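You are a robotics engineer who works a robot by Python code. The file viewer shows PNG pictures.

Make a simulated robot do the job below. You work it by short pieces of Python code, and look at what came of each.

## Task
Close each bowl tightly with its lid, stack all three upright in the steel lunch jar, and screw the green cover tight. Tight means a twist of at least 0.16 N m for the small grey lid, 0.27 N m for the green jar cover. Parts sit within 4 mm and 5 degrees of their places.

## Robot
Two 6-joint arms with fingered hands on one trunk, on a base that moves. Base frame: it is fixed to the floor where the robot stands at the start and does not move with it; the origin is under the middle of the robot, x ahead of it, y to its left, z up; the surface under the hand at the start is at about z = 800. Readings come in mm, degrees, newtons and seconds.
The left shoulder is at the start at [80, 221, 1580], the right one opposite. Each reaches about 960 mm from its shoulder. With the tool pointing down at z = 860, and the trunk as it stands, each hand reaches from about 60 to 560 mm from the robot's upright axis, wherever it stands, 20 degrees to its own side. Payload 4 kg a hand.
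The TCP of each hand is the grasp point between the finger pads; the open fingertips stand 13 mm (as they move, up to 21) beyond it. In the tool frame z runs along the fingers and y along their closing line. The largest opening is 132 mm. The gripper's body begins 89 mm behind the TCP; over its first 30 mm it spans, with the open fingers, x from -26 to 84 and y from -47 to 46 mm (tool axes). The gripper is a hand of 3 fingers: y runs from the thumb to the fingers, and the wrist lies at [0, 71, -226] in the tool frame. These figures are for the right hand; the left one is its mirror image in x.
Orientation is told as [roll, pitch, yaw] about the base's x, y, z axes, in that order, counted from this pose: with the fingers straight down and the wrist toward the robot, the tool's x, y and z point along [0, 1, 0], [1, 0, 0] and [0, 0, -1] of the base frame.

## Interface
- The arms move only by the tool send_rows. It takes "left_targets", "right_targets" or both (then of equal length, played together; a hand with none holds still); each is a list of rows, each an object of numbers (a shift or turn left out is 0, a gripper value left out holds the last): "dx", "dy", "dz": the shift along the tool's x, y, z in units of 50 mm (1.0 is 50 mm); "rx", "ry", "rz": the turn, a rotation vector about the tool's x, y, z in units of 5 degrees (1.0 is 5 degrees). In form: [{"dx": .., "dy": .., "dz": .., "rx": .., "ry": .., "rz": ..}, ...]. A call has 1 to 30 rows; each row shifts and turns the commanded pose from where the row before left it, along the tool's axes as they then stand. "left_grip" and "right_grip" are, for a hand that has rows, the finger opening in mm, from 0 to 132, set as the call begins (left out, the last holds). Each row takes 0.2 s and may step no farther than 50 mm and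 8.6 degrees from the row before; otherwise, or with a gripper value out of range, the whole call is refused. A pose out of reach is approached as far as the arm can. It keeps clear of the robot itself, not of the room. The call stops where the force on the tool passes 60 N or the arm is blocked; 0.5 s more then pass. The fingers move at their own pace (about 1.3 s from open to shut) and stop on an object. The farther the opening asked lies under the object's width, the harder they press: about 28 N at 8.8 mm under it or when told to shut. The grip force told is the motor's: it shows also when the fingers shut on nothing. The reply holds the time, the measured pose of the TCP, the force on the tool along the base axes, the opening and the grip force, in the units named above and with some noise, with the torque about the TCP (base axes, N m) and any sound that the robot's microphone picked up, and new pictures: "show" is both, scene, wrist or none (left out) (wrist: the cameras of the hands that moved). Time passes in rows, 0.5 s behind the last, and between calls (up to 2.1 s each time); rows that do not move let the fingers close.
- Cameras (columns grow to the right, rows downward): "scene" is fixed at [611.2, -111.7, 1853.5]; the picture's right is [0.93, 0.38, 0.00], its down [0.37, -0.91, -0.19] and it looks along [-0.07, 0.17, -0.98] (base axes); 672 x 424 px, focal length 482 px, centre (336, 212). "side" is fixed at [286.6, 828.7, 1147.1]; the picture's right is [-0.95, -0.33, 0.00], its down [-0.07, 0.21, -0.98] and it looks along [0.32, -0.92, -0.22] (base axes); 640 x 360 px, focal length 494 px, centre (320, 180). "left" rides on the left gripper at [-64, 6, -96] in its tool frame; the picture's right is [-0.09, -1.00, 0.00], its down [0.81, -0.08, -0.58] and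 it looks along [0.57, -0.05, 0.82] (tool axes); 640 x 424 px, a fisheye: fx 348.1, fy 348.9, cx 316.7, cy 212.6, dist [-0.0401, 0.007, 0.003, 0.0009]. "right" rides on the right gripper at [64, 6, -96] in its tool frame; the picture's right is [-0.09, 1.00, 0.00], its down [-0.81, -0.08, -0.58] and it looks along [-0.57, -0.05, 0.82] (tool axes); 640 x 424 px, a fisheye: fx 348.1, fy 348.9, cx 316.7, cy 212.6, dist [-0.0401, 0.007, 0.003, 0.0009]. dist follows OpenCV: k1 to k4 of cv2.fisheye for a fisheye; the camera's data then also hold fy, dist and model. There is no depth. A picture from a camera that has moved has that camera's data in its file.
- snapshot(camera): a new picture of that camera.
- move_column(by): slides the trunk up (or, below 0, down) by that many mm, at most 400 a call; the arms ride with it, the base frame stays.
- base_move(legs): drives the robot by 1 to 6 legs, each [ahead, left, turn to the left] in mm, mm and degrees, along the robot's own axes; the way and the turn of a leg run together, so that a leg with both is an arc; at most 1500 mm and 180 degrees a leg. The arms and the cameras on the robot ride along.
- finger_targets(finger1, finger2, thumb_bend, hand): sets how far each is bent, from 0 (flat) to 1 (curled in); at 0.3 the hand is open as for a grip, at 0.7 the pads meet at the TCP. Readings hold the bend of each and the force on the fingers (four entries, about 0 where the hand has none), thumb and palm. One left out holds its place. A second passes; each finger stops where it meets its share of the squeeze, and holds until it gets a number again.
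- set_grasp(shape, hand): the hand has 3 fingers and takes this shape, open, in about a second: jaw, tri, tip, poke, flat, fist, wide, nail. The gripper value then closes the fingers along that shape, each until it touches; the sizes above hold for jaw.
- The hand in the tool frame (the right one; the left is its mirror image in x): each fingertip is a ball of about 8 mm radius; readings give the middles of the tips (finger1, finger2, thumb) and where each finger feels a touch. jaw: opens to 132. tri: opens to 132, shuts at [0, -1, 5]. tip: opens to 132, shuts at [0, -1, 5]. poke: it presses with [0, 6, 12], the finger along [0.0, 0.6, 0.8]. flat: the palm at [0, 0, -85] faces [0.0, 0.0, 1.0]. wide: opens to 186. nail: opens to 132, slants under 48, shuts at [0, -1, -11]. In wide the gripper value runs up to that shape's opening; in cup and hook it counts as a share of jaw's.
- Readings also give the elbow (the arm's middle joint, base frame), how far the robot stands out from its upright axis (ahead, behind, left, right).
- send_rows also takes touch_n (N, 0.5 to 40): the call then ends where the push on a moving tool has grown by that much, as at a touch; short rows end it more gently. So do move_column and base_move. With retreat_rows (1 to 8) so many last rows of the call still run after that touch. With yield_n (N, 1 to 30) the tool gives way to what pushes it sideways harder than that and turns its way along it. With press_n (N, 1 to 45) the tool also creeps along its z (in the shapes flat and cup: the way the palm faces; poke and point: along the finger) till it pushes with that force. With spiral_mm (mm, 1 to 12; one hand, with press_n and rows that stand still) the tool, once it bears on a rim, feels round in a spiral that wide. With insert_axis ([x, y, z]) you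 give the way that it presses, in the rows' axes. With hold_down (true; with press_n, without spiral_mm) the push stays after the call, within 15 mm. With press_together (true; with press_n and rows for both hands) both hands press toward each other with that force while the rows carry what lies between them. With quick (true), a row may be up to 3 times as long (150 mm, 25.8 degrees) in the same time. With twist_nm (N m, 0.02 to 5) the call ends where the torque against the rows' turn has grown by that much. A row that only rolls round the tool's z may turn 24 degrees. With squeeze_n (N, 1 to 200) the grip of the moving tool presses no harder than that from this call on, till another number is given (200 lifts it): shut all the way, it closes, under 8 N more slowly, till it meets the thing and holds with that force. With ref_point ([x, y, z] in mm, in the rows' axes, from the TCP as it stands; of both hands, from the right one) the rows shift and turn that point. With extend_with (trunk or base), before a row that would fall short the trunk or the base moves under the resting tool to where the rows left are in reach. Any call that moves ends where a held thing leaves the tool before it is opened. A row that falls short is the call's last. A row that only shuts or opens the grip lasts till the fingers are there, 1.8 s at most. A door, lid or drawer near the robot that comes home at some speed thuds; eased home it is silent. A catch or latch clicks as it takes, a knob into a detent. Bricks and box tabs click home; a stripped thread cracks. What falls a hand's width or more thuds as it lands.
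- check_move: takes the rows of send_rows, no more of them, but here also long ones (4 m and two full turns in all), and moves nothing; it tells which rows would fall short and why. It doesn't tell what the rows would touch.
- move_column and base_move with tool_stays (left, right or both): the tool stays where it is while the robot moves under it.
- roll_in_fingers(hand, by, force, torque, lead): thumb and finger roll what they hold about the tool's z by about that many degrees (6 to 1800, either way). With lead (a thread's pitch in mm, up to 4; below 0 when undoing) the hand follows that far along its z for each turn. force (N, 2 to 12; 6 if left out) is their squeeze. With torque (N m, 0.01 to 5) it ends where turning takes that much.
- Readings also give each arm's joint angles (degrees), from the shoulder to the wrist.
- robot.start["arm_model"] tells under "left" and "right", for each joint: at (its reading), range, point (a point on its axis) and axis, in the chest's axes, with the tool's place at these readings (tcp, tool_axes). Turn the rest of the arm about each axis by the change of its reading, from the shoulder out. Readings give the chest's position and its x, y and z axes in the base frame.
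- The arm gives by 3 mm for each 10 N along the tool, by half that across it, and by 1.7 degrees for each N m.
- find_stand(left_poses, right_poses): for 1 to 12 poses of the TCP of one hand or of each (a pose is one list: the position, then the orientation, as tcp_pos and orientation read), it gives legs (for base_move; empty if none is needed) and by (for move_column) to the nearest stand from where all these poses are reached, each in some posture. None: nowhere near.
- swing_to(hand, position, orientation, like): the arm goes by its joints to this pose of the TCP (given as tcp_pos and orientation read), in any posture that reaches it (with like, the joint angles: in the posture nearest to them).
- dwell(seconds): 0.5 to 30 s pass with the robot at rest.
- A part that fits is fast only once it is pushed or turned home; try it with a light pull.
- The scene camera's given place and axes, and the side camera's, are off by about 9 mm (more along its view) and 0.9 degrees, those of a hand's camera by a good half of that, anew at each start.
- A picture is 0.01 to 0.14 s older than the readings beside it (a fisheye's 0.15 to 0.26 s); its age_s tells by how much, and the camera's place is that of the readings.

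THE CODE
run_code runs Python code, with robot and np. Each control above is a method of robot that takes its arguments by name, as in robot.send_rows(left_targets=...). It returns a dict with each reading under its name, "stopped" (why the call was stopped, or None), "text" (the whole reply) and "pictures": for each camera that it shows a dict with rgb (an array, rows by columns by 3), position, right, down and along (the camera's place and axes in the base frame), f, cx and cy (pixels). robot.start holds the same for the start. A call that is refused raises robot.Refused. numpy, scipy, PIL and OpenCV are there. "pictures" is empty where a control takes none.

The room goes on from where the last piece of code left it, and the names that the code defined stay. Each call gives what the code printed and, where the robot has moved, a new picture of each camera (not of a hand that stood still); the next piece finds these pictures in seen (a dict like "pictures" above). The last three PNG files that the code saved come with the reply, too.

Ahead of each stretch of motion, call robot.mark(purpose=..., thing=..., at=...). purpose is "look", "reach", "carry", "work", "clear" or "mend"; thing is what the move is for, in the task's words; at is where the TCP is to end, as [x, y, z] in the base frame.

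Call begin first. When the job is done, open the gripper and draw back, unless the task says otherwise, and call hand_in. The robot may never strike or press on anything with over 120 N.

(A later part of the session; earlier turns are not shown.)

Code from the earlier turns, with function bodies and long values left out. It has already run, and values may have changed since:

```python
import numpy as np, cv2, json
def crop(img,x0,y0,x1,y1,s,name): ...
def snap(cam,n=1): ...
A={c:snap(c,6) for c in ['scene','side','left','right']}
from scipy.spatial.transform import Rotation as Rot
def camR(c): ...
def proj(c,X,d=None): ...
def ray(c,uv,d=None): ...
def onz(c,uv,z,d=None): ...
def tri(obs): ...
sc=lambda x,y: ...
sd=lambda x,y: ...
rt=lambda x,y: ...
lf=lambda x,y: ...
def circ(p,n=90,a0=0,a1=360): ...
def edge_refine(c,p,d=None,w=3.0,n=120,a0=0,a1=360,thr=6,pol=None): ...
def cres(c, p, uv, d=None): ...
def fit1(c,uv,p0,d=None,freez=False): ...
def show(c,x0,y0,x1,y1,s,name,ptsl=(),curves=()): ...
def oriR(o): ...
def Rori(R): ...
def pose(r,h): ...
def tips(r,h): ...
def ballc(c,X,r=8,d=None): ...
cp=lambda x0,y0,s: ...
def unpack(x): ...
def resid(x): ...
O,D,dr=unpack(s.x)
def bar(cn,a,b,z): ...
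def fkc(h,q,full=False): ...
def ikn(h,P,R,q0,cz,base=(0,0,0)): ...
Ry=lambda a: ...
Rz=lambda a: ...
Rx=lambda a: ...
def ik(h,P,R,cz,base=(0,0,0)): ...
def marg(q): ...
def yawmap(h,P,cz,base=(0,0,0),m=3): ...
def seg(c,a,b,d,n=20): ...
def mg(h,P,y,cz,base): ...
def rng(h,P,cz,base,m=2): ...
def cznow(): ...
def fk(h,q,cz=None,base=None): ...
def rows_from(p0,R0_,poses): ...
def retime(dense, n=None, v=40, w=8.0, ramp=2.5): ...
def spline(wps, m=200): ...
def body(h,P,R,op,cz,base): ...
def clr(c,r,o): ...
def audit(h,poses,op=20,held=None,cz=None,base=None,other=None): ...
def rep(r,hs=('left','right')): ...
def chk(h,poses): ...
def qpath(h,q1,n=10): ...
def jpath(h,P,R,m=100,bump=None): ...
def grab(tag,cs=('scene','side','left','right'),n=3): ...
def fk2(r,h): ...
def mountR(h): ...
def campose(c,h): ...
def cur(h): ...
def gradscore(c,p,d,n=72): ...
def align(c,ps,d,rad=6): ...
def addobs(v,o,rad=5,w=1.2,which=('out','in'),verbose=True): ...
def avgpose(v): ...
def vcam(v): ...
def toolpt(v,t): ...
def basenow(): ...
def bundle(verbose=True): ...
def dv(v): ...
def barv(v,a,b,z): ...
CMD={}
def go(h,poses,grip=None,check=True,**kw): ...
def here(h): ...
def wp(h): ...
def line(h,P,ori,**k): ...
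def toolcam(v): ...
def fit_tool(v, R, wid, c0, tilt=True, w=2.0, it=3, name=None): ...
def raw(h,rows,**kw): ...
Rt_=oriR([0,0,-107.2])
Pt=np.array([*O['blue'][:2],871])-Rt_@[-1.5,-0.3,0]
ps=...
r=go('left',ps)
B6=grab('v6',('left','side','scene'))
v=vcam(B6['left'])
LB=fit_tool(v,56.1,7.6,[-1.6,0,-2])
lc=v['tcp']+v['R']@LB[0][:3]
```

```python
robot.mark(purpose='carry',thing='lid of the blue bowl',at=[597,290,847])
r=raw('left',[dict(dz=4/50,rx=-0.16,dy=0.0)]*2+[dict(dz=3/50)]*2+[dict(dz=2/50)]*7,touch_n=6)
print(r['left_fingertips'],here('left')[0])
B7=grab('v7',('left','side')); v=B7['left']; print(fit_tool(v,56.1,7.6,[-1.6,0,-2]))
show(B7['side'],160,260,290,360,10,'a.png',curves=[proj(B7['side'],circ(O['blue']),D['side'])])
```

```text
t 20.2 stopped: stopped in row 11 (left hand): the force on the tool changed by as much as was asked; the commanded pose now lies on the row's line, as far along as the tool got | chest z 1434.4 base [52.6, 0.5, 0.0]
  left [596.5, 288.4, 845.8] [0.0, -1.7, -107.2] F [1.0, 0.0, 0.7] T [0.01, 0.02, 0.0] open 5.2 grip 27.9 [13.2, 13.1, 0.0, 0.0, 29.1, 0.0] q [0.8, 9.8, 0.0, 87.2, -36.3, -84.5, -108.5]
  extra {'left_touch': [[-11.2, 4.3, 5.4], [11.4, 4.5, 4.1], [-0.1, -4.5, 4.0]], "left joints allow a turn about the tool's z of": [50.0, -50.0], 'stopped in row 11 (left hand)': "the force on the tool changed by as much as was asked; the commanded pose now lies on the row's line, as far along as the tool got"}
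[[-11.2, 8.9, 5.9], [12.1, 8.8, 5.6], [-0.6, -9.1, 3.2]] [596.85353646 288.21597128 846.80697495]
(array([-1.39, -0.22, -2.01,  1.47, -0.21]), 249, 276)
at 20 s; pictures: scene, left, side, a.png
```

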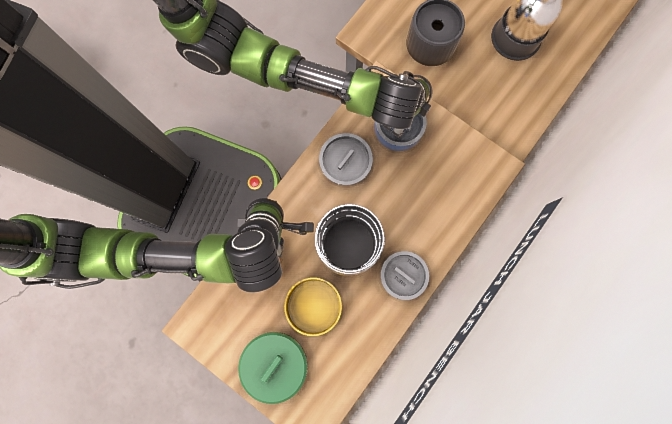

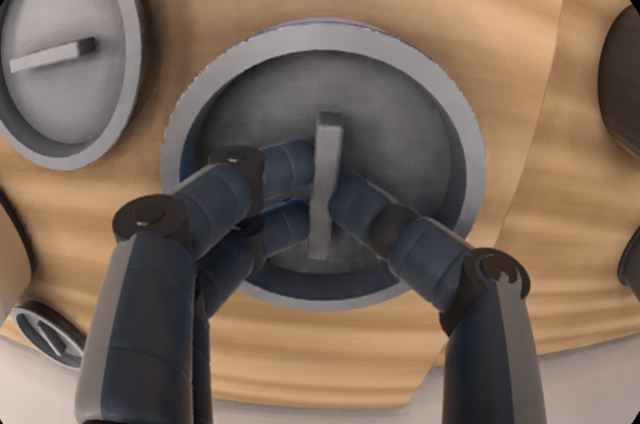

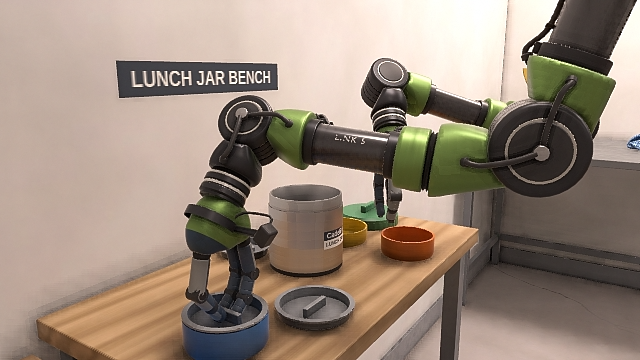

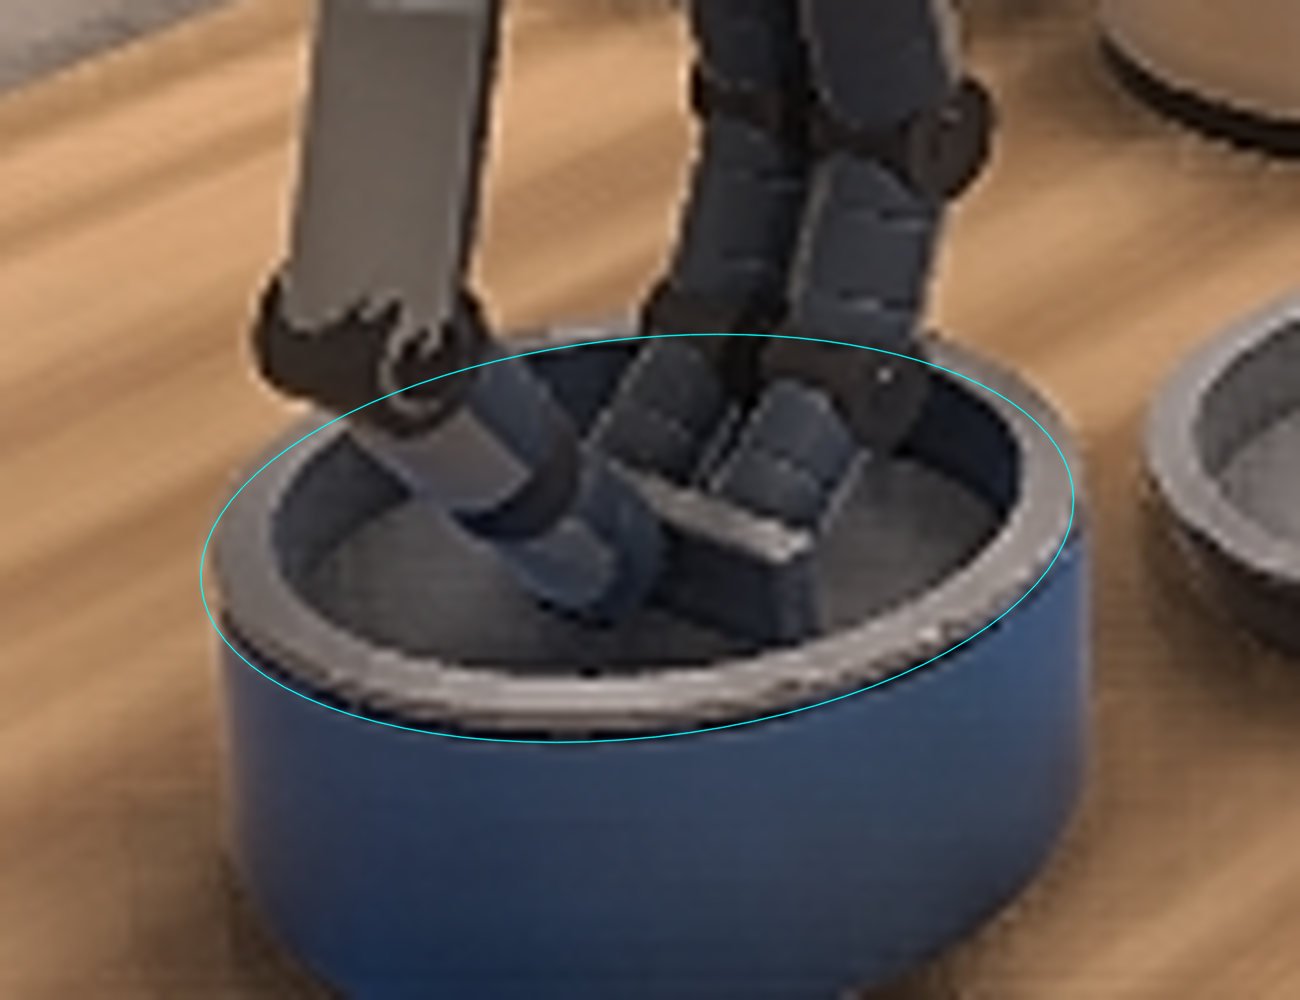

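```python
robot.mark(purpose='work',thing='lid of the blue bowl',at=[597,288,844])
r=raw('left',[dict(dz=0)]*6,press_n=30)
print(r['text'][-600:])
print(r['left_fingertips'],here('left')[0])
B8=grab('v8',('left','side')); v=B8['left']; print(fit_tool(v,56.1,7.6,[-1.6,0,-2]))
show(B8['side'],160,260,290,360,10,'a.png',curves=[proj(B8['side'],circ(O['blue']),D['side'])])
```

```text
t 21.5 stopped: None | chest z 1436.0 base [52.5, 0.5, 0.0]
  left [596.5, 289.5, 845.5] [0.4, -1.4, -107.2] F [-6.7, 1.1, 29.2] T [0.0, 0.15, -0.01] open 8.2 grip 28.3 [21.3, 20.5, 0.0, 0.0, 40.5, 0.0] q [0.9, 10.2, 0.0, 85.9, -36.5, -83.5, -107.9]
  extra {'left_mean force': [-3.7, 1.31, 19.73], 'left_touch': [[-11.6, 5.7, 7.1], [10.9, 6.1, 6.7], [-0.2, -4.5, 5.6]], 'right_mean force': [-0.12, -0.24, -0.04], "left joints allow a turn about the tool's z of": [50.0, -60.0], 'heard': 'snap'}
right_shape: jaw
right_bend: [0.65, 0.65, 0.65]
right_finger forces: [0.0, 0.1, 0.0, 0.0, 0.0, 0.1]
right_fingertips: [[12.1, 15.9, 5.3], [-12.0, 16.1, 5.5], [0.0, -18.3, 4.5]]
right_joint angles: [-18.1, -3.1, 0.0, 111.1, 41.9, -106.4, 98.7]
right_elbow: [144.0, -214.5, 1057.5]
left joints allow a turn about the tool's z of: [50.0, -60.0]
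trunk travel left (down, up): [-688.0, 152.0]
robot x, y, heading: [52.5, 0.5, 0.0]
stands out: [583.0, 290.0, 348.0, 312.0]
chest position: [47.8, -0.9, 1436.0]
chest axes: [[1.0, 0.0002, 0.0014], [-0.0002, 1.0, 0.0008], [-0.0014, -0.0008, 1.0]]
heard: snap
[[-11.9, 9.9, 3.9], [12.4, 10.2, 4.9], [0.4, -9.0, 2.5]] [597.2200603  289.1038794  845.60735858]
(array([-1.42,  0.09, -2.85,  1.21, -0.53]), 237, 282)
at 22 s; pictures: scene, side, a.png
```

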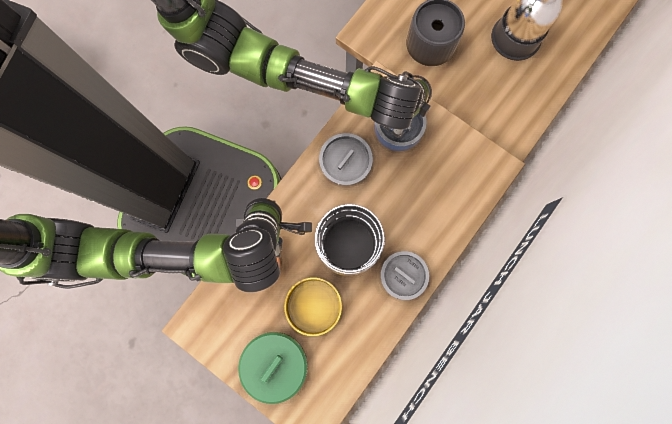

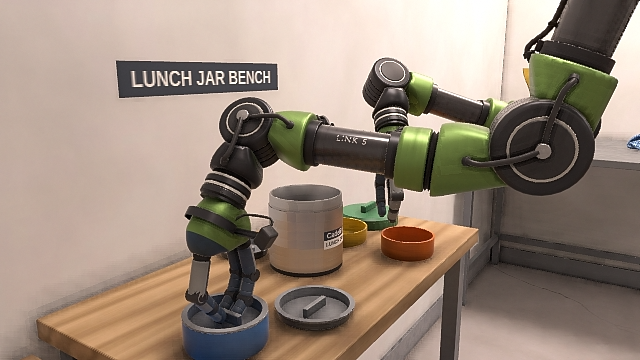

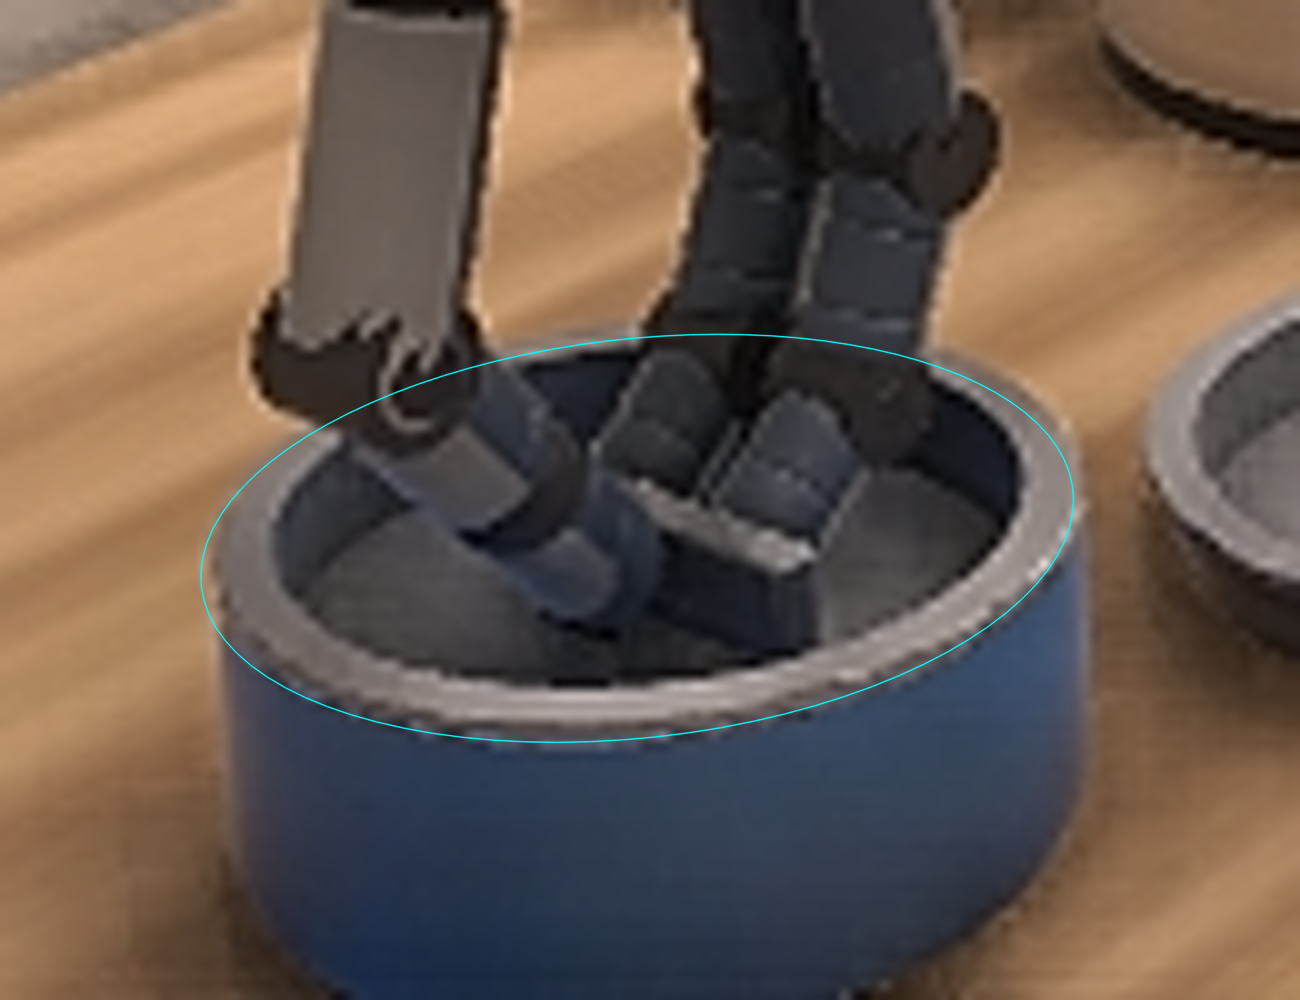

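```python
robot.mark(purpose='work',thing='lid of the blue bowl',at=[597,289,851])
r=raw('left',[dict(dz=-4/50),dict(dz=-5/50),dict(dz=-4/50),dict(dz=-2/50),dict(dz=0),dict(dz=0),dict(dz=0)])
print(r['left_fingertips'],here('left')[0])
B9=grab('v9',('left','side')); v=B9['left']; print(fit_tool(v,56.1,7.6,[-1.6,0,-2]))
show(B9['side'],160,260,290,360,10,'a.png',curves=[proj(B9['side'],circ(O['blue']),D['side'])])
```

```text
t 23.0 stopped: None | chest z 1435.7 base [52.7, 0.5, 0.0]
  left [596.4, 289.7, 845.2] [0.0, -1.8, -107.2] F [0.2, 0.0, -1.6] T [0.03, 0.03, 0.03] open 7.7 grip 28.4 [13.6, 13.8, 0.1, 0.0, 28.4, 0.0] q [0.9, 9.7, 0.0, 87.1, -36.3, -84.3, -108.4]
  extra {'left_mean force': [-0.4, -0.04, -0.41], 'left_touch': [[-11.9, 5.4, 4.4], [10.9, 4.7, 4.1], [-0.5, -4.2, 3.1]], 'right_mean force': [0.1, 0.13, 0.16], "left joints allow a turn about the tool's z of": [50.0, -50.0]}
[[-11.9, 9.9, 3.9], [12.4, 10.2, 4.9], [0.4, -9.0, 2.5]] [596.67137577 289.10651744 846.31174603]
(array([-1.38,  0.42, -2.67,  2.45, -0.3 ]), 241, 277)
at 23 s; pictures: scene, side, a.png
```

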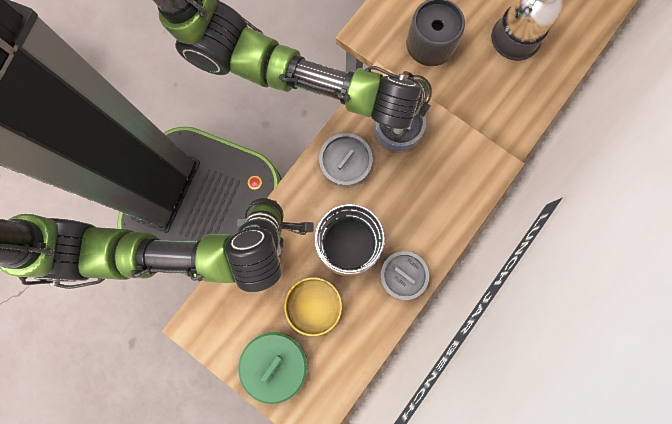

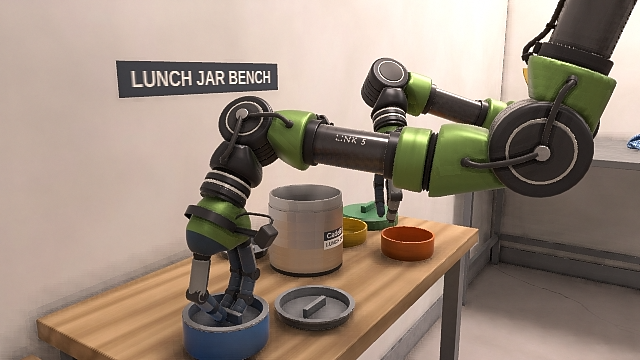

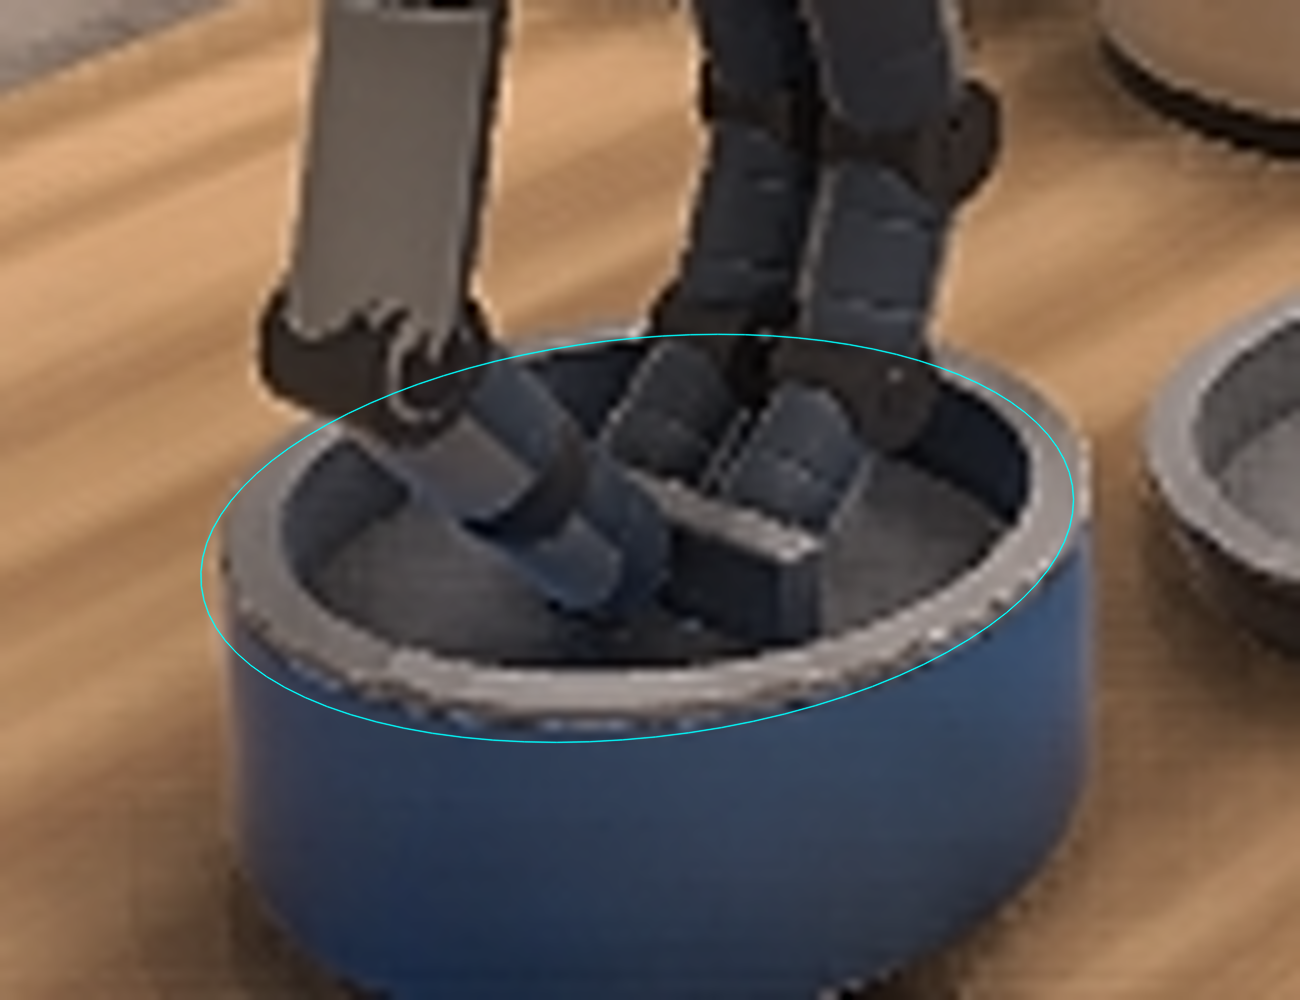

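```python
r=raw('left',[dict(dz=1.3/50)]*2)
CMD['left']=here('left'); print(wp('left'))
pl=CMD['left']
yA=-14.0
PA=np.array([*O['lidA'][:2],848])+oriR([0,0,yA])@[0,0.4,0]
dL=spline([wp('left'),[pl[0][0],pl[0][1]+1,885,0,0,-107.2],[605,335,955,0,0,-107.2],[612,372,975,0,0,-107.2]])
pLl=[pl]*2+retime(dL,v=35)
dR=spline([wp('right'),[455,50,895,0,0,-45],[497,150,868,0,0,-20],[*PA,0,0,yA]])
pRr=[CMD['right']]*4+retime(dR,v=35,ramp=3)
n=max(len(pLl),len(pRr)); pLl+=[pLl[-1]]*(n-len(pLl)); pRr+=[pRr[-1]]*(n-len(pRr))
audit('left',pLl,17,other=pRr); audit('right',pRr,17,other=pLl)
rowsR=rows_from(*CMD['right'],pRr); rowsL=rows_from(*CMD['left'],pLl)
print(robot.check_move(right_targets=rowsR,left_targets=rowsL)['text'])
print(tri([(A['scene'],(438,14),D['scene']),(A['left'],(459,362),D['left'])]))
```

```text
t 23.6 stopped: None | chest z 1435.8 base [52.6, 0.5, 0.0]
  left [595.5, 288.6, 845.4] [0.2, -1.6, -107.3] F [0.6, 0.4, 0.7] T [-0.1, 0.07, 0.0] open 7.7 grip 27.9 [14.2, 14.4, 0.0, 0.1, 28.9, 0.0] q [0.9, 9.8, 0.0, 87.0, -36.3, -84.2, -108.3]
  extra {'left_touch': [[-12.2, 4.5, 5.4], [10.4, 4.6, 4.7], [0.3, -3.9, 2.8]], "left joints allow a turn about the tool's z of": [50.0, -50.0]}
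[np.float64(596.6047411850143), np.float64(288.5300354407558), np.float64(845.9443559890949), np.float64(0.19932275251664616), np.float64(-1.6309421899841592), np.float64(-107.24638806879541)]
left 14 rows; margins [31, 31, 29, 26, 23, 21, 21, 21, 21, 21, 21, 21, 21, 21] {'wall': (237, 'wrist', 2), 'table': (30, 'tip', 0), 'jar': (154, 'wrist', 0), 'arm': (69, 'fore/wrist', 13)}
right 14 rows; margins [8, 8, 8, 8, 7, 7, 5, 4, 3, 3, 3, 4, 7, 9] {'wall': (218, 'wrist', 13), 'table': (33, 'tip', 13), 'jar': (24, 'knuckle', 7), 'arm': (69, 'wrist/fore', 13)}
every row is in reach
left fingertips at the last pose, as now bent (base frame): [[597.0, 366.0, 969.0], [620.0, 359.0, 968.0], [614.0, 381.0, 970.0]]
right fingertips at the last pose, as now bent (base frame): [[529.0, 182.0, 842.0], [523.0, 159.0, 842.0], [493.0, 179.0, 843.0]]
[581.3971185  599.06727103 790.03621686]
at 24 s; pictures: scene, side
```

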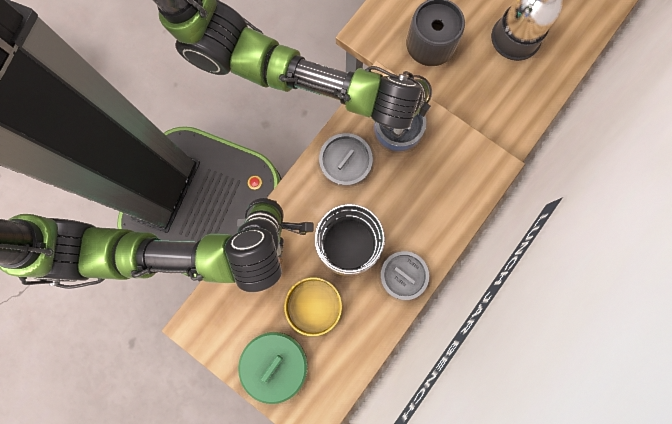

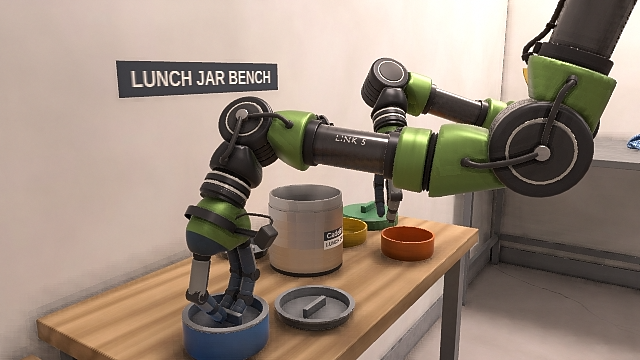

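```python
robot.mark(purpose='clear',thing='blue bowl',at=[612,372,975])
r=go('left',[pl]*2+retime(dL,v=35),grip=17)
dR=spline([wp('right'),[452,40,872,0,0,-50],[494,142,858,0,0,-24],[*PA[:2],842,0,0,yA]])
pRr=retime(dR,v=35,ramp=3); audit('right',pRr,17)
robot.mark(purpose='reach',thing='lid of the yellow bowl',at=[509,174,817])
r=go('right',pRr)
B10=grab('v10'); v=vcam(B10['right']); vcam(B10['left']); print(PA,v['tcp'],Rori(v['R']))
print(fit_tool(v,59.9,7.7,[0,0,25],name='a.png'))
show(B10['side'],160,260,290,360,8,'b.png',curves=[proj(B10['side'],circ(O['blue']),D['side'])])
```

```text
t 26.6 stopped: None | chest z 1435.8 base [52.6, 0.5, 0.0]
  left [611.7, 372.4, 972.6] [-0.2, -0.3, -107.2] F [-0.3, 0.3, -0.6] T [0.02, 0.0, 0.03] open 17.6 grip 0.0 [0.1, 0.1, 0.0, 0.1, 0.1, 0.0] q [10.4, 16.3, 0.0, 99.3, -34.8, -93.7, -126.8]
  extra {"left joints allow a turn about the tool's z of": [40.0, -40.0]}
right 10 rows; margins [8, 9, 9, 9, 8, 7, 6, 7, 9, 10] {'wall': (218, 'wrist', 9), 'table': (27, 'tip', 9), 'jar': (25, 'knuckle', 3), 'arm': (72, 'wrist/fore', 9)}
t 29.9 stopped: None | chest z 1434.6 base [52.6, 0.5, 0.0]
  right [510.9, 175.2, 841.3] [0.3, 0.0, -14.1] F [0.0, 0.2, 0.2] T [0.03, -0.01, -0.02] open 16.0 grip 0.0 [0.0, 0.0, 0.0, 0.0, 0.0, 0.0] q [-40.1, 35.8, 0.0, 46.3, 32.8, -105.2, 56.3]
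  extra {"right joints allow a turn about the tool's z of": [110.0, -120.0]}
[509.67521089 174.4225835  848.        ] [510.76171581 175.86107043 841.61200315] [  0.22882708  -0.00124534 -14.06885845]
(array([-2.51,  0.16, 24.7 ,  0.02, -0.09]), 226, 291)
at 30 s; pictures: scene, right, left, side, a.png, b.png
```

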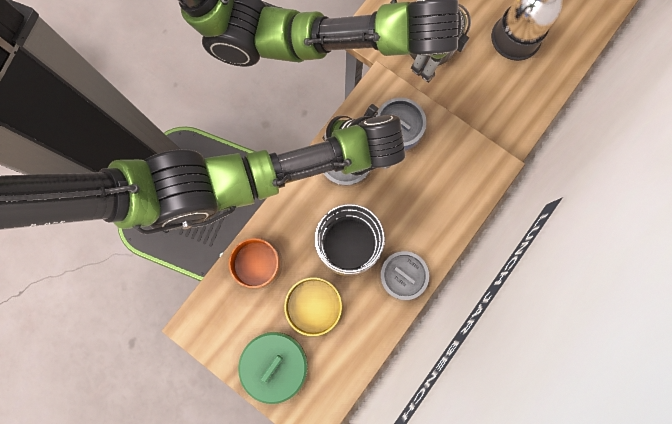

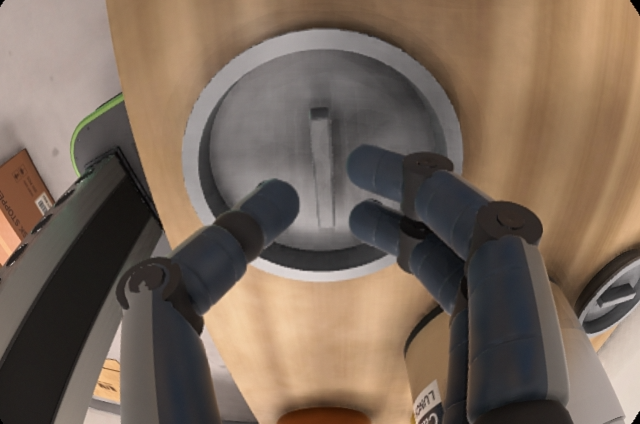

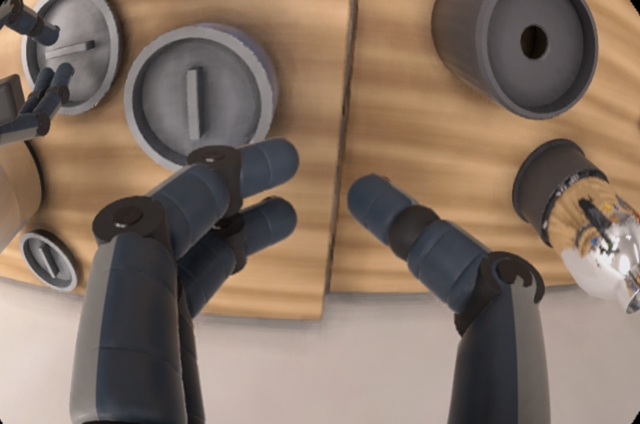

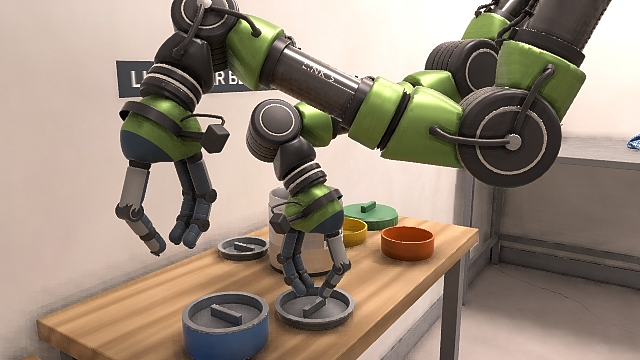

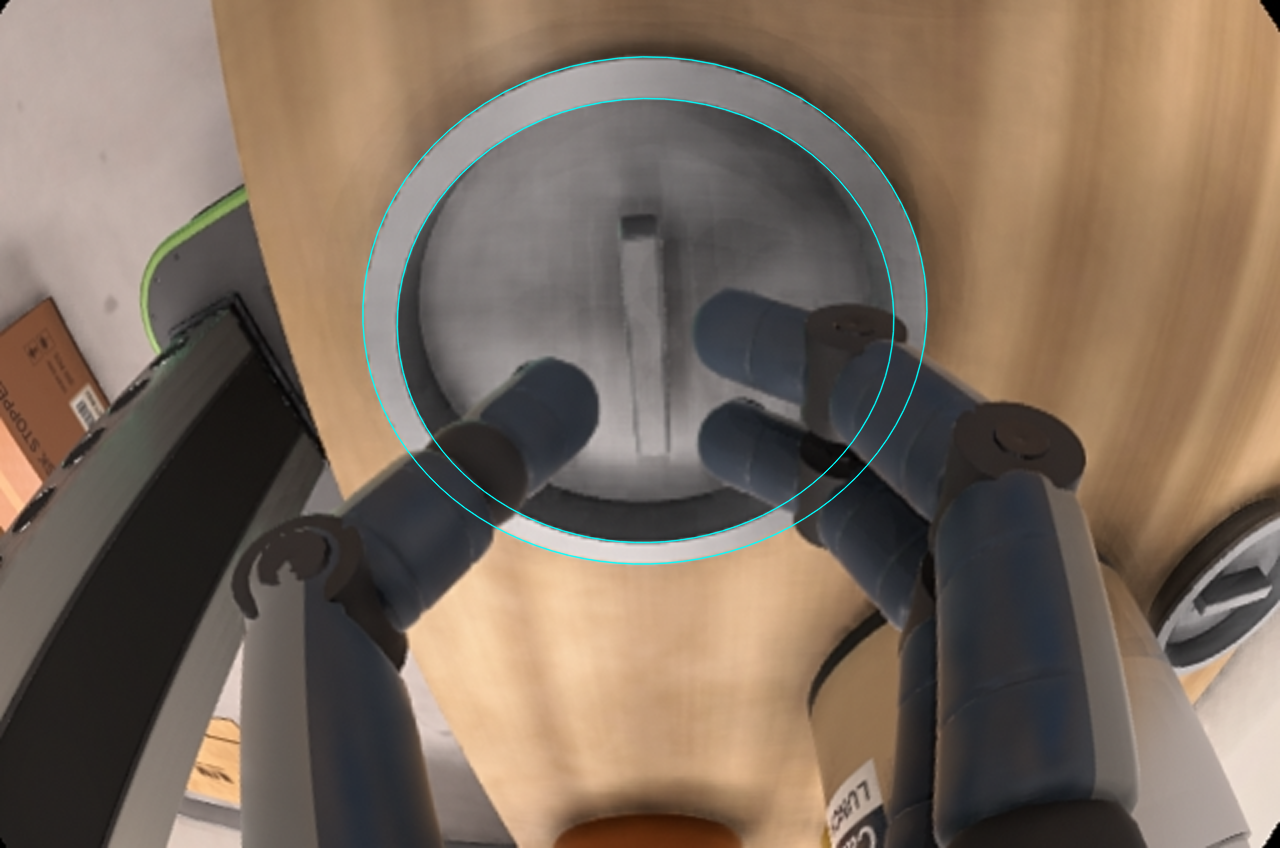

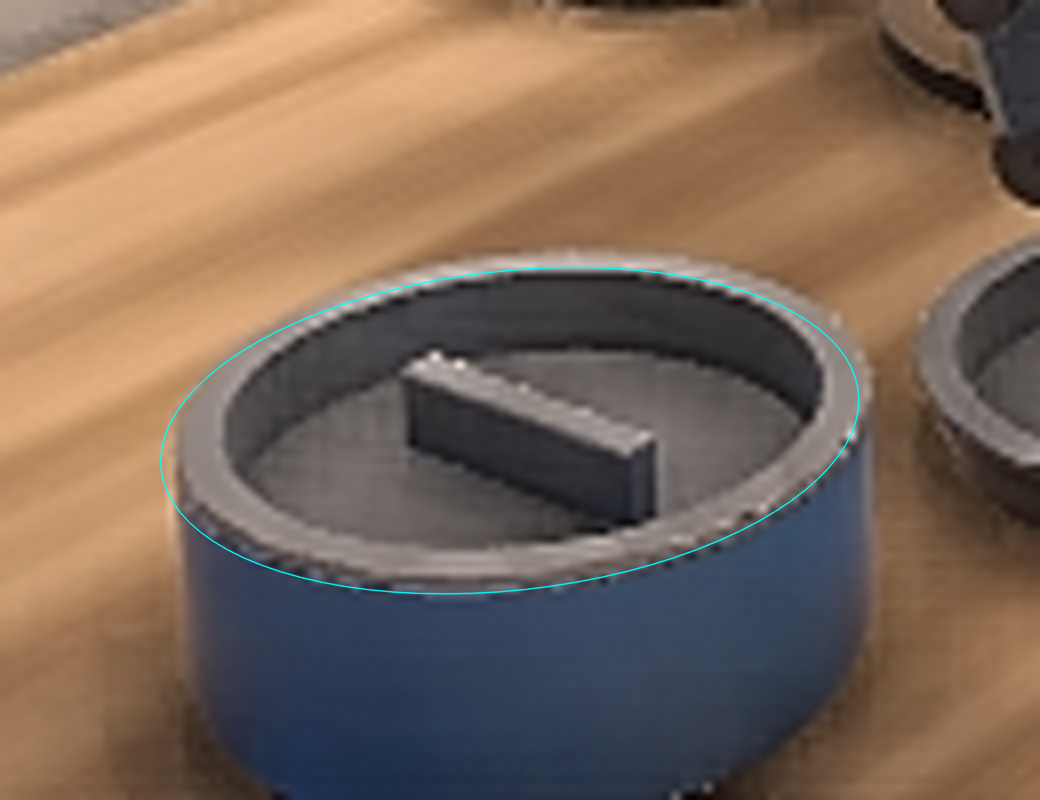

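```python
v=B10['right']; f=cp(0,0,2); print(barv(v,f(640,237),f(653,455),816.8))
addobs(v,'lidA',rad=3,w=2); addobs(v,'lidS',rad=3,w=1.4)
bundle()
r=raw('right',[dict(dx=-0.8/50,dy=0.1/50,dz=6/50)]*3+[dict(dz=2/50)]+[dict(dz=1.3/50)]*7,touch_n=2.5)
print(r['right_fingertips'],here('right')[0])
v=grab('v11',('right',))['right']; print(fit_tool(v,59.9,7.7,[0,0,0]))
```

```text
(array([510.4, 173.6, 816.8]), 50.8, -105.8)
v10 right lidA  out:77 [510.4 173.4 816.8  59.7] in:85 [510.3 173.3 816.8  52.4]
v10 right lidS  out:36 [721.3 -19.4 817.2  51.6] in:67 [721.6 -19.6 817.2  43.8]
blue [596.2 289.8 844.4  56.1   3.5] [0.5 0.5 0.8]
green [ 533.4 -298.6  829.3   66.     0. ] [0.9 1.2 1.3]
jar [586.1  -3.3 939.1  65.2   2.4] [0.5 0.8 0.7]
lidA [509.9 174.3 817.4  59.8   7.4] [0.5 0.5 0.8]
lidB [733.2 203.6 817.3  55.9   7.5] [0.5 0.4 0.7]
lidS [722.5 -20.1 817.5  52.    7.8] [0.5 0.6 0.8]
orange [ 414.5 -115.   840.8   51.8    3.3] [0.7 0.8 0.9]
yellow [ 564.7 -152.6  832.9   60.     3.4] [0.6 0.8 1. ]
scene [-0.62 -4.85 -6.6  -0.99 -0.41  0.53]
side [-3.37 -7.99  8.99  0.29  1.12  0.25]
left [-1.8   1.79  0.11  0.36  0.04  0.55]
right [-4.06  0.06 -4.52  0.27  0.62  0.22]
v0 left shift [ 0.1  0.  -0.1] [ 0.01 -0.02  0.  ]
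v0 right shift [-0.1 -0.2 -0.4] [0.01 0.03 0.02]
v1 left shift [0.9 1.  0. ] [0.04 0.09 0.07]
v1 right shift [0.7 0.2 0.1] [0.05 0.01 0.04]
v2 left shift [-0.5  0.   0.3] [ 0.   -0.02 -0.03]
v2 right shift [ 0.5 -1.4 -0.5] [ 0.   -0.01 -0.05]
v3 left shift [-1.6 -0.4 -1. ] [ 0.   -0.02 -0.01]
v10 right shift [-0.5  0.5  0.2] [-0.01  0.01 -0.01]
cost 78.7
t 32.6 stopped: stopped in row 10 (right hand): the force on the tool changed by as much as was asked; the commanded pose now lies on the row's line, as far along as the tool got | chest z 1434.5 base [52.6, 0.5, 0.0]
  right [510.3, 171.8, 816.4] [0.2, 0.1, -14.1] F [0.0, 0.4, 1.7] T [0.0, 0.02, -0.01] open 16.6 grip 0.1 [0.0, 0.0, 0.0, 0.1, 0.8, 0.1] q [-39.9, 37.4, 0.0, 39.2, 32.1, -100.7, 53.1]
  extra {'right_touch': [None, None, [-2.1, -19.0, 15.2]], "right joints allow a turn about the tool's z of": [110.0, -30.0], 'stopped in row 10 (right hand)': "the force on the tool changed by as much as was asked; the commanded pose now lies on the row's line, as far along as the tool got"}
[[12.1, 15.9, 5.3], [-12.0, 16.1, 5.5], [-0.5, -17.0, 4.3]] [509.85197184 172.27668315 817.19526351]
(array([ 1.35, -0.37, -0.62, -0.05, -0.15]), 212, 289)
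at 33 s; pictures: scene, right, side
```

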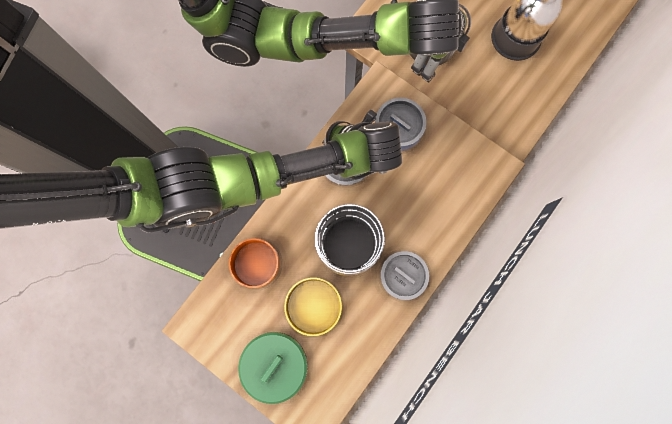

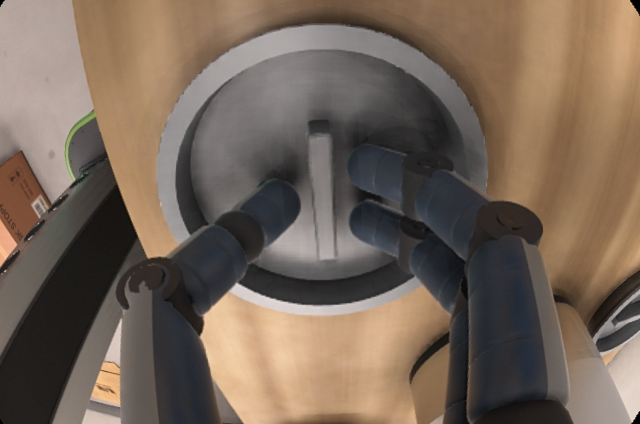

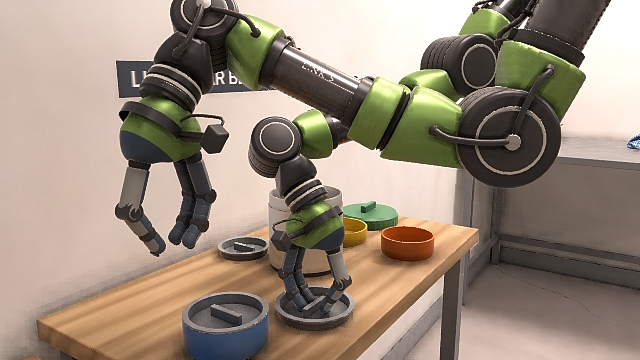

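```python
r=raw('right',[dict(dz=0.0)]*2,grip=0)
v=grab('v12',('right',))['right']; LA=fit_tool(v,59.8,7.5,[1.3,0,-1]); print(LA)
assert r['right_grasp_force']>20 and r['right_opening']>3
CMD['right']=(np.array([510.0,172.4,817.0]),oriR([0.2,0.1,-14.1]))
yY=-102; Pt=np.array([*O['yellow'][:2],859])-oriR([0,0,yY])@[LA[0][0],LA[0][1],0]
ps=retime(spline([wp('right'),[505,163,846,0,0,-17],[452,80,873,0,0,-46],[432,-10,877,0,0,-68],[470,-112,877,0,0,-88],[535,-152,872,0,0,-100],[*Pt,0,0,yY]]),v=32,ramp=3.5)
audit('right',ps,10,held=(60,17))
robot.mark(purpose='carry',thing='lid of the yellow bowl',at=[float(Pt[0]),float(Pt[1]),835])
r=go('right',ps)
B13=grab('v13',('right','side','scene')); v=vcam(B13['right']); print(Pt,v['tcp'],Rori(v['R']))
LA=fit_tool(v,59.8,7.5,LA[0][:3]); print(LA)
lc=v['tcp']+v['R']@LA[0][:3]; print(lc)
show(B13['side'],290,180,420,270,10,'a.png',curves=[proj(B13['side'],circ(O['yellow']),D['side']),proj(B13['side'],circ([*lc,59.8]),D['side'])])
show(v,130,0,510,130,4,'b.png',curves=[proj(v,circ(O['yellow']),D['right'])])
```

```text
t 33.9 stopped: None | chest z 1434.6 base [52.6, 0.5, 0.0]
  right [510.1, 171.6, 816.4] [0.2, 0.0, -14.1] F [0.3, -1.2, 1.5] T [-0.08, -0.05, 0.03] open 5.8 grip 28.1 [12.8, 15.2, 0.0, 0.1, 26.7, 0.1] q [-40.0, 37.3, 0.0, 39.3, 32.0, -100.7, 53.2]
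  extra {'left_mean force': [-0.18, 0.02, -0.22], 'right_mean force': [0.08, -0.12, 1.34], 'right_touch': [[12.8, 4.9, 4.1], [-10.9, 4.5, 6.2], [-0.2, -3.4, 3.1]], "right joints allow a turn about the tool's z of": [110.0, -30.0]}
(array([ 1.7 ,  0.86, -1.04,  0.19, -0.01]), 254, 290)
right 18 rows; margins [13, 9, 6, 6, 8, 9, 11, 13, 15, 16, 16, 16, 17, 18, 20, 22, 24, 25] {'wall': (128, 'cam', 17), 'table': (10, 'tip', 0), 'jar': (30, 'knuckle', 17), 'arm': (78, 'wrist/fore', 1), 'held-jar': (18, 'held', 17)}
t 38.6 stopped: None | chest z 1435.1 base [52.6, 0.5, 0.0]
  right [563.8, -150.9, 859.8] [0.0, -0.1, -101.7] F [-0.2, 0.1, -0.7] T [0.0, 0.03, 0.04] open 6.1 grip 28.2 [12.7, 13.3, 0.0, 0.0, 27.1, 0.0] q [0.0, 5.4, 0.0, 94.4, 38.9, -90.0, 105.3]
  extra {'right_touch': [[12.5, 5.2, 3.9], [-10.5, 5.5, 4.7], [0.6, -2.6, 3.8]], "right joints allow a turn about the tool's z of": [60.0, -40.0]}
[ 563.24261974 -151.45165301  859.        ] [ 563.39853235 -150.69870652  860.10270975] [  -0.05074727   -0.08914767 -101.76638117]
(array([ 1.91,  1.19, -1.43,  2.99, -0.28]), 253, 285)
[ 565.02742384 -152.25127274  861.53286731]
at 39 s; pictures: scene, right, side, a.png, b.png
```

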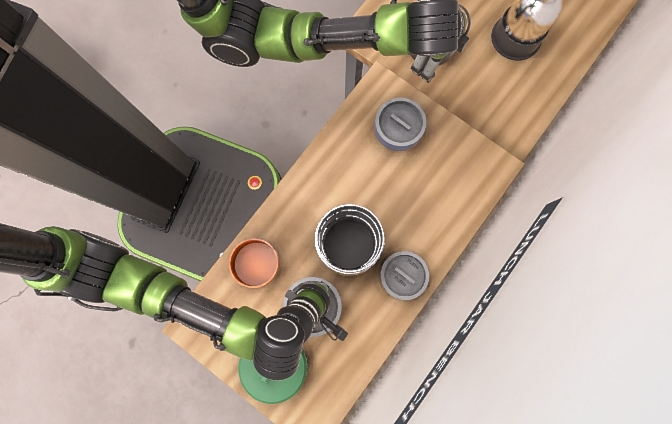

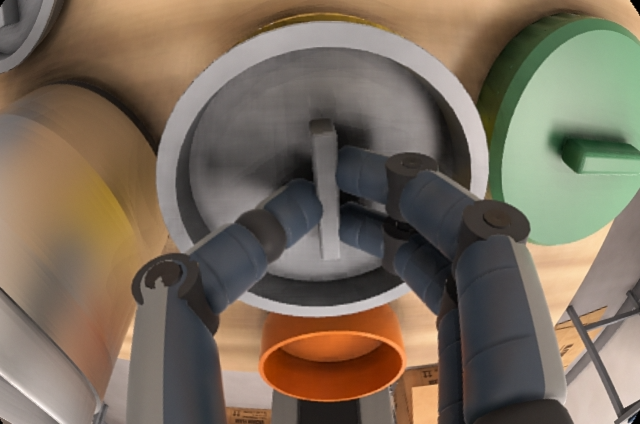

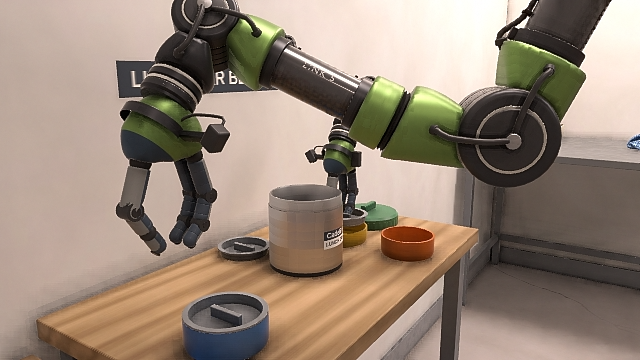

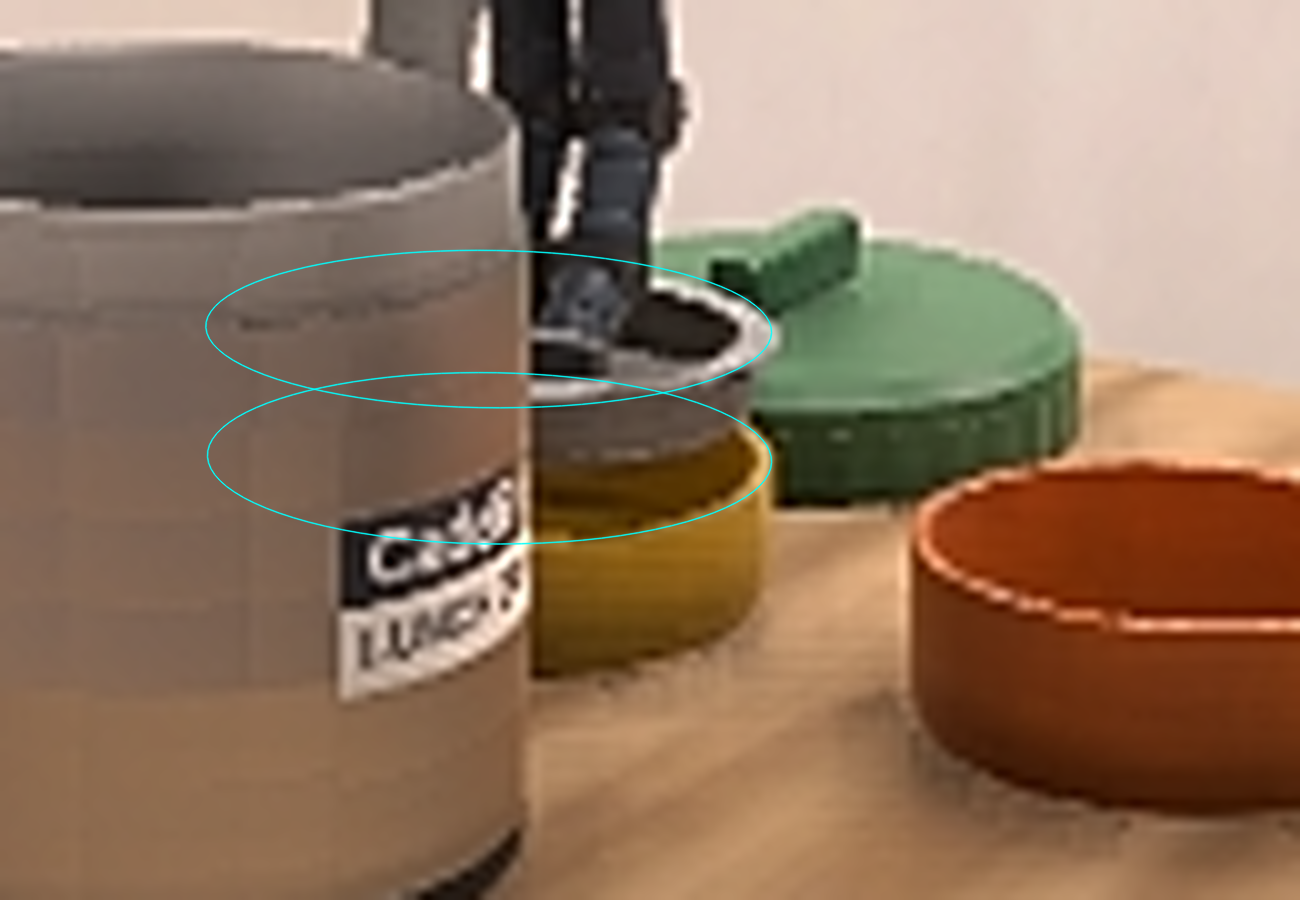

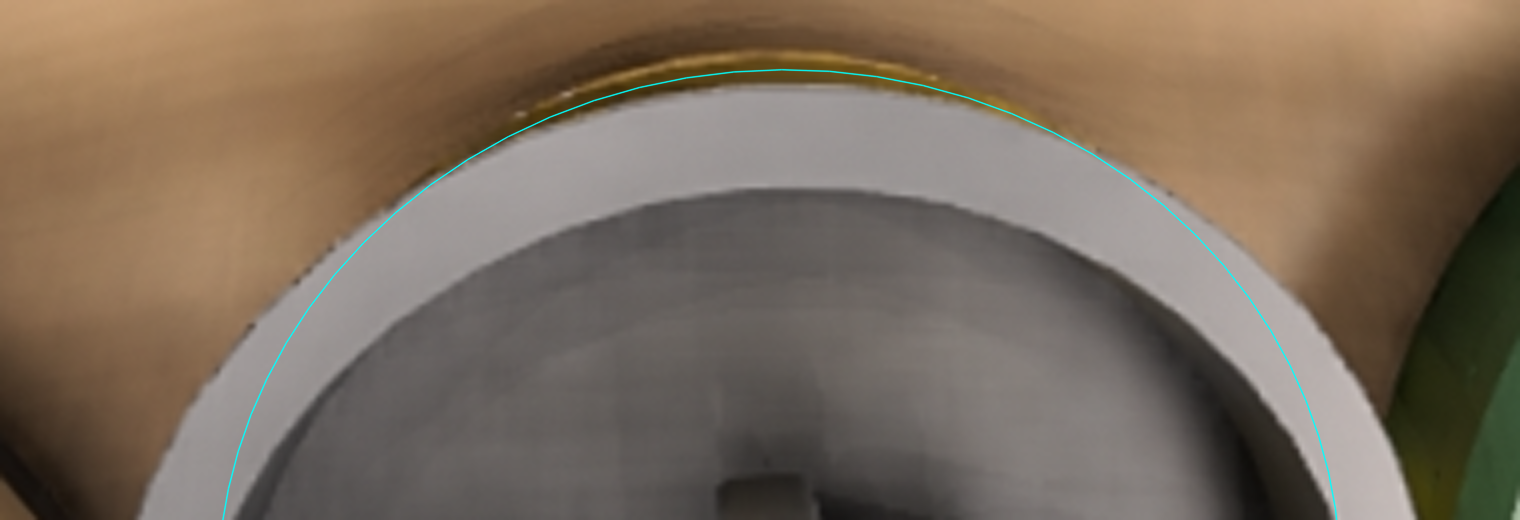

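```python
def lower(h,dxy,Q,zs,k=2,**kw):
    # zs: list of drops (mm) per row; shift dxy (tool axes) and turn Q (rotvec deg, tool axes) spread over the first k rows
    p,R=CMD[h]; ps=[]; z=0
    for i,d in enumerate(zs):
        t=min(1,(i+1)/k); z+=d; sh=R@[dxy[0],dxy[1],0]; sh[2]=0
        ps.append((p+sh*t-[0,0,z],R@Rot.from_rotvec(np.array(Q)*t,degrees=True).as_matrix()))
    r=go(h,ps,**kw)
    if r['stopped']:
        ph,_=here(h); CMD[h]=(np.array([*ps[-1][0][:2],ph[2]]),ps[-1][1])
    return r
robot.mark(purpose='carry',thing='lid of the yellow bowl',at=[565,-151,834])
r=lower('right',[1.4,0],[-2.9,0.2,0],[3.5,4,3.5,3,3]+[2]*7,touch_n=6)
print(here('right')[0])
B14=grab('v14',('right','side')); v=B14['right']; print(fit_tool(v,59.8,7.5,LA[0][:3]))
show(B14['side'],290,180,420,270,10,'a.png',curves=[proj(B14['side'],circ(O['yellow']),D['side'])])
```

```text
t 41.6 stopped: stopped in row 12 (right hand): the force on the tool changed by as much as was asked; the commanded pose now lies on the row's line, as far along as the tool got | chest z 1435.0 base [52.6, 0.5, 0.0]
  right [563.8, -151.5, 834.8] [0.3, -2.8, -101.7] F [0.4, -0.2, -0.4] T [0.01, 0.03, 0.01] open 6.1 grip 28.4 [12.7, 13.0, 0.0, 0.0, 27.4, 0.0] q [-1.5, 5.7, 0.0, 90.5, 36.0, -86.7, 104.1]
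  extra {'right_touch': [[12.3, 5.0, 4.4], [-11.2, 5.0, 4.1], [0.5, -3.0, 4.3]], "right joints allow a turn about the tool's z of": [60.0, -50.0], 'stopped in row 12 (right hand)': "the force on the tool changed by as much as was asked; the commanded pose now lies on the row's line, as far along as the tool got"}
[ 563.49483241 -151.06346222  835.04177189]
(array([ 1.85,  1.14, -1.49,  2.78, -0.25]), 238, 280)
at 42 s; pictures: scene, right, side, a.png
```

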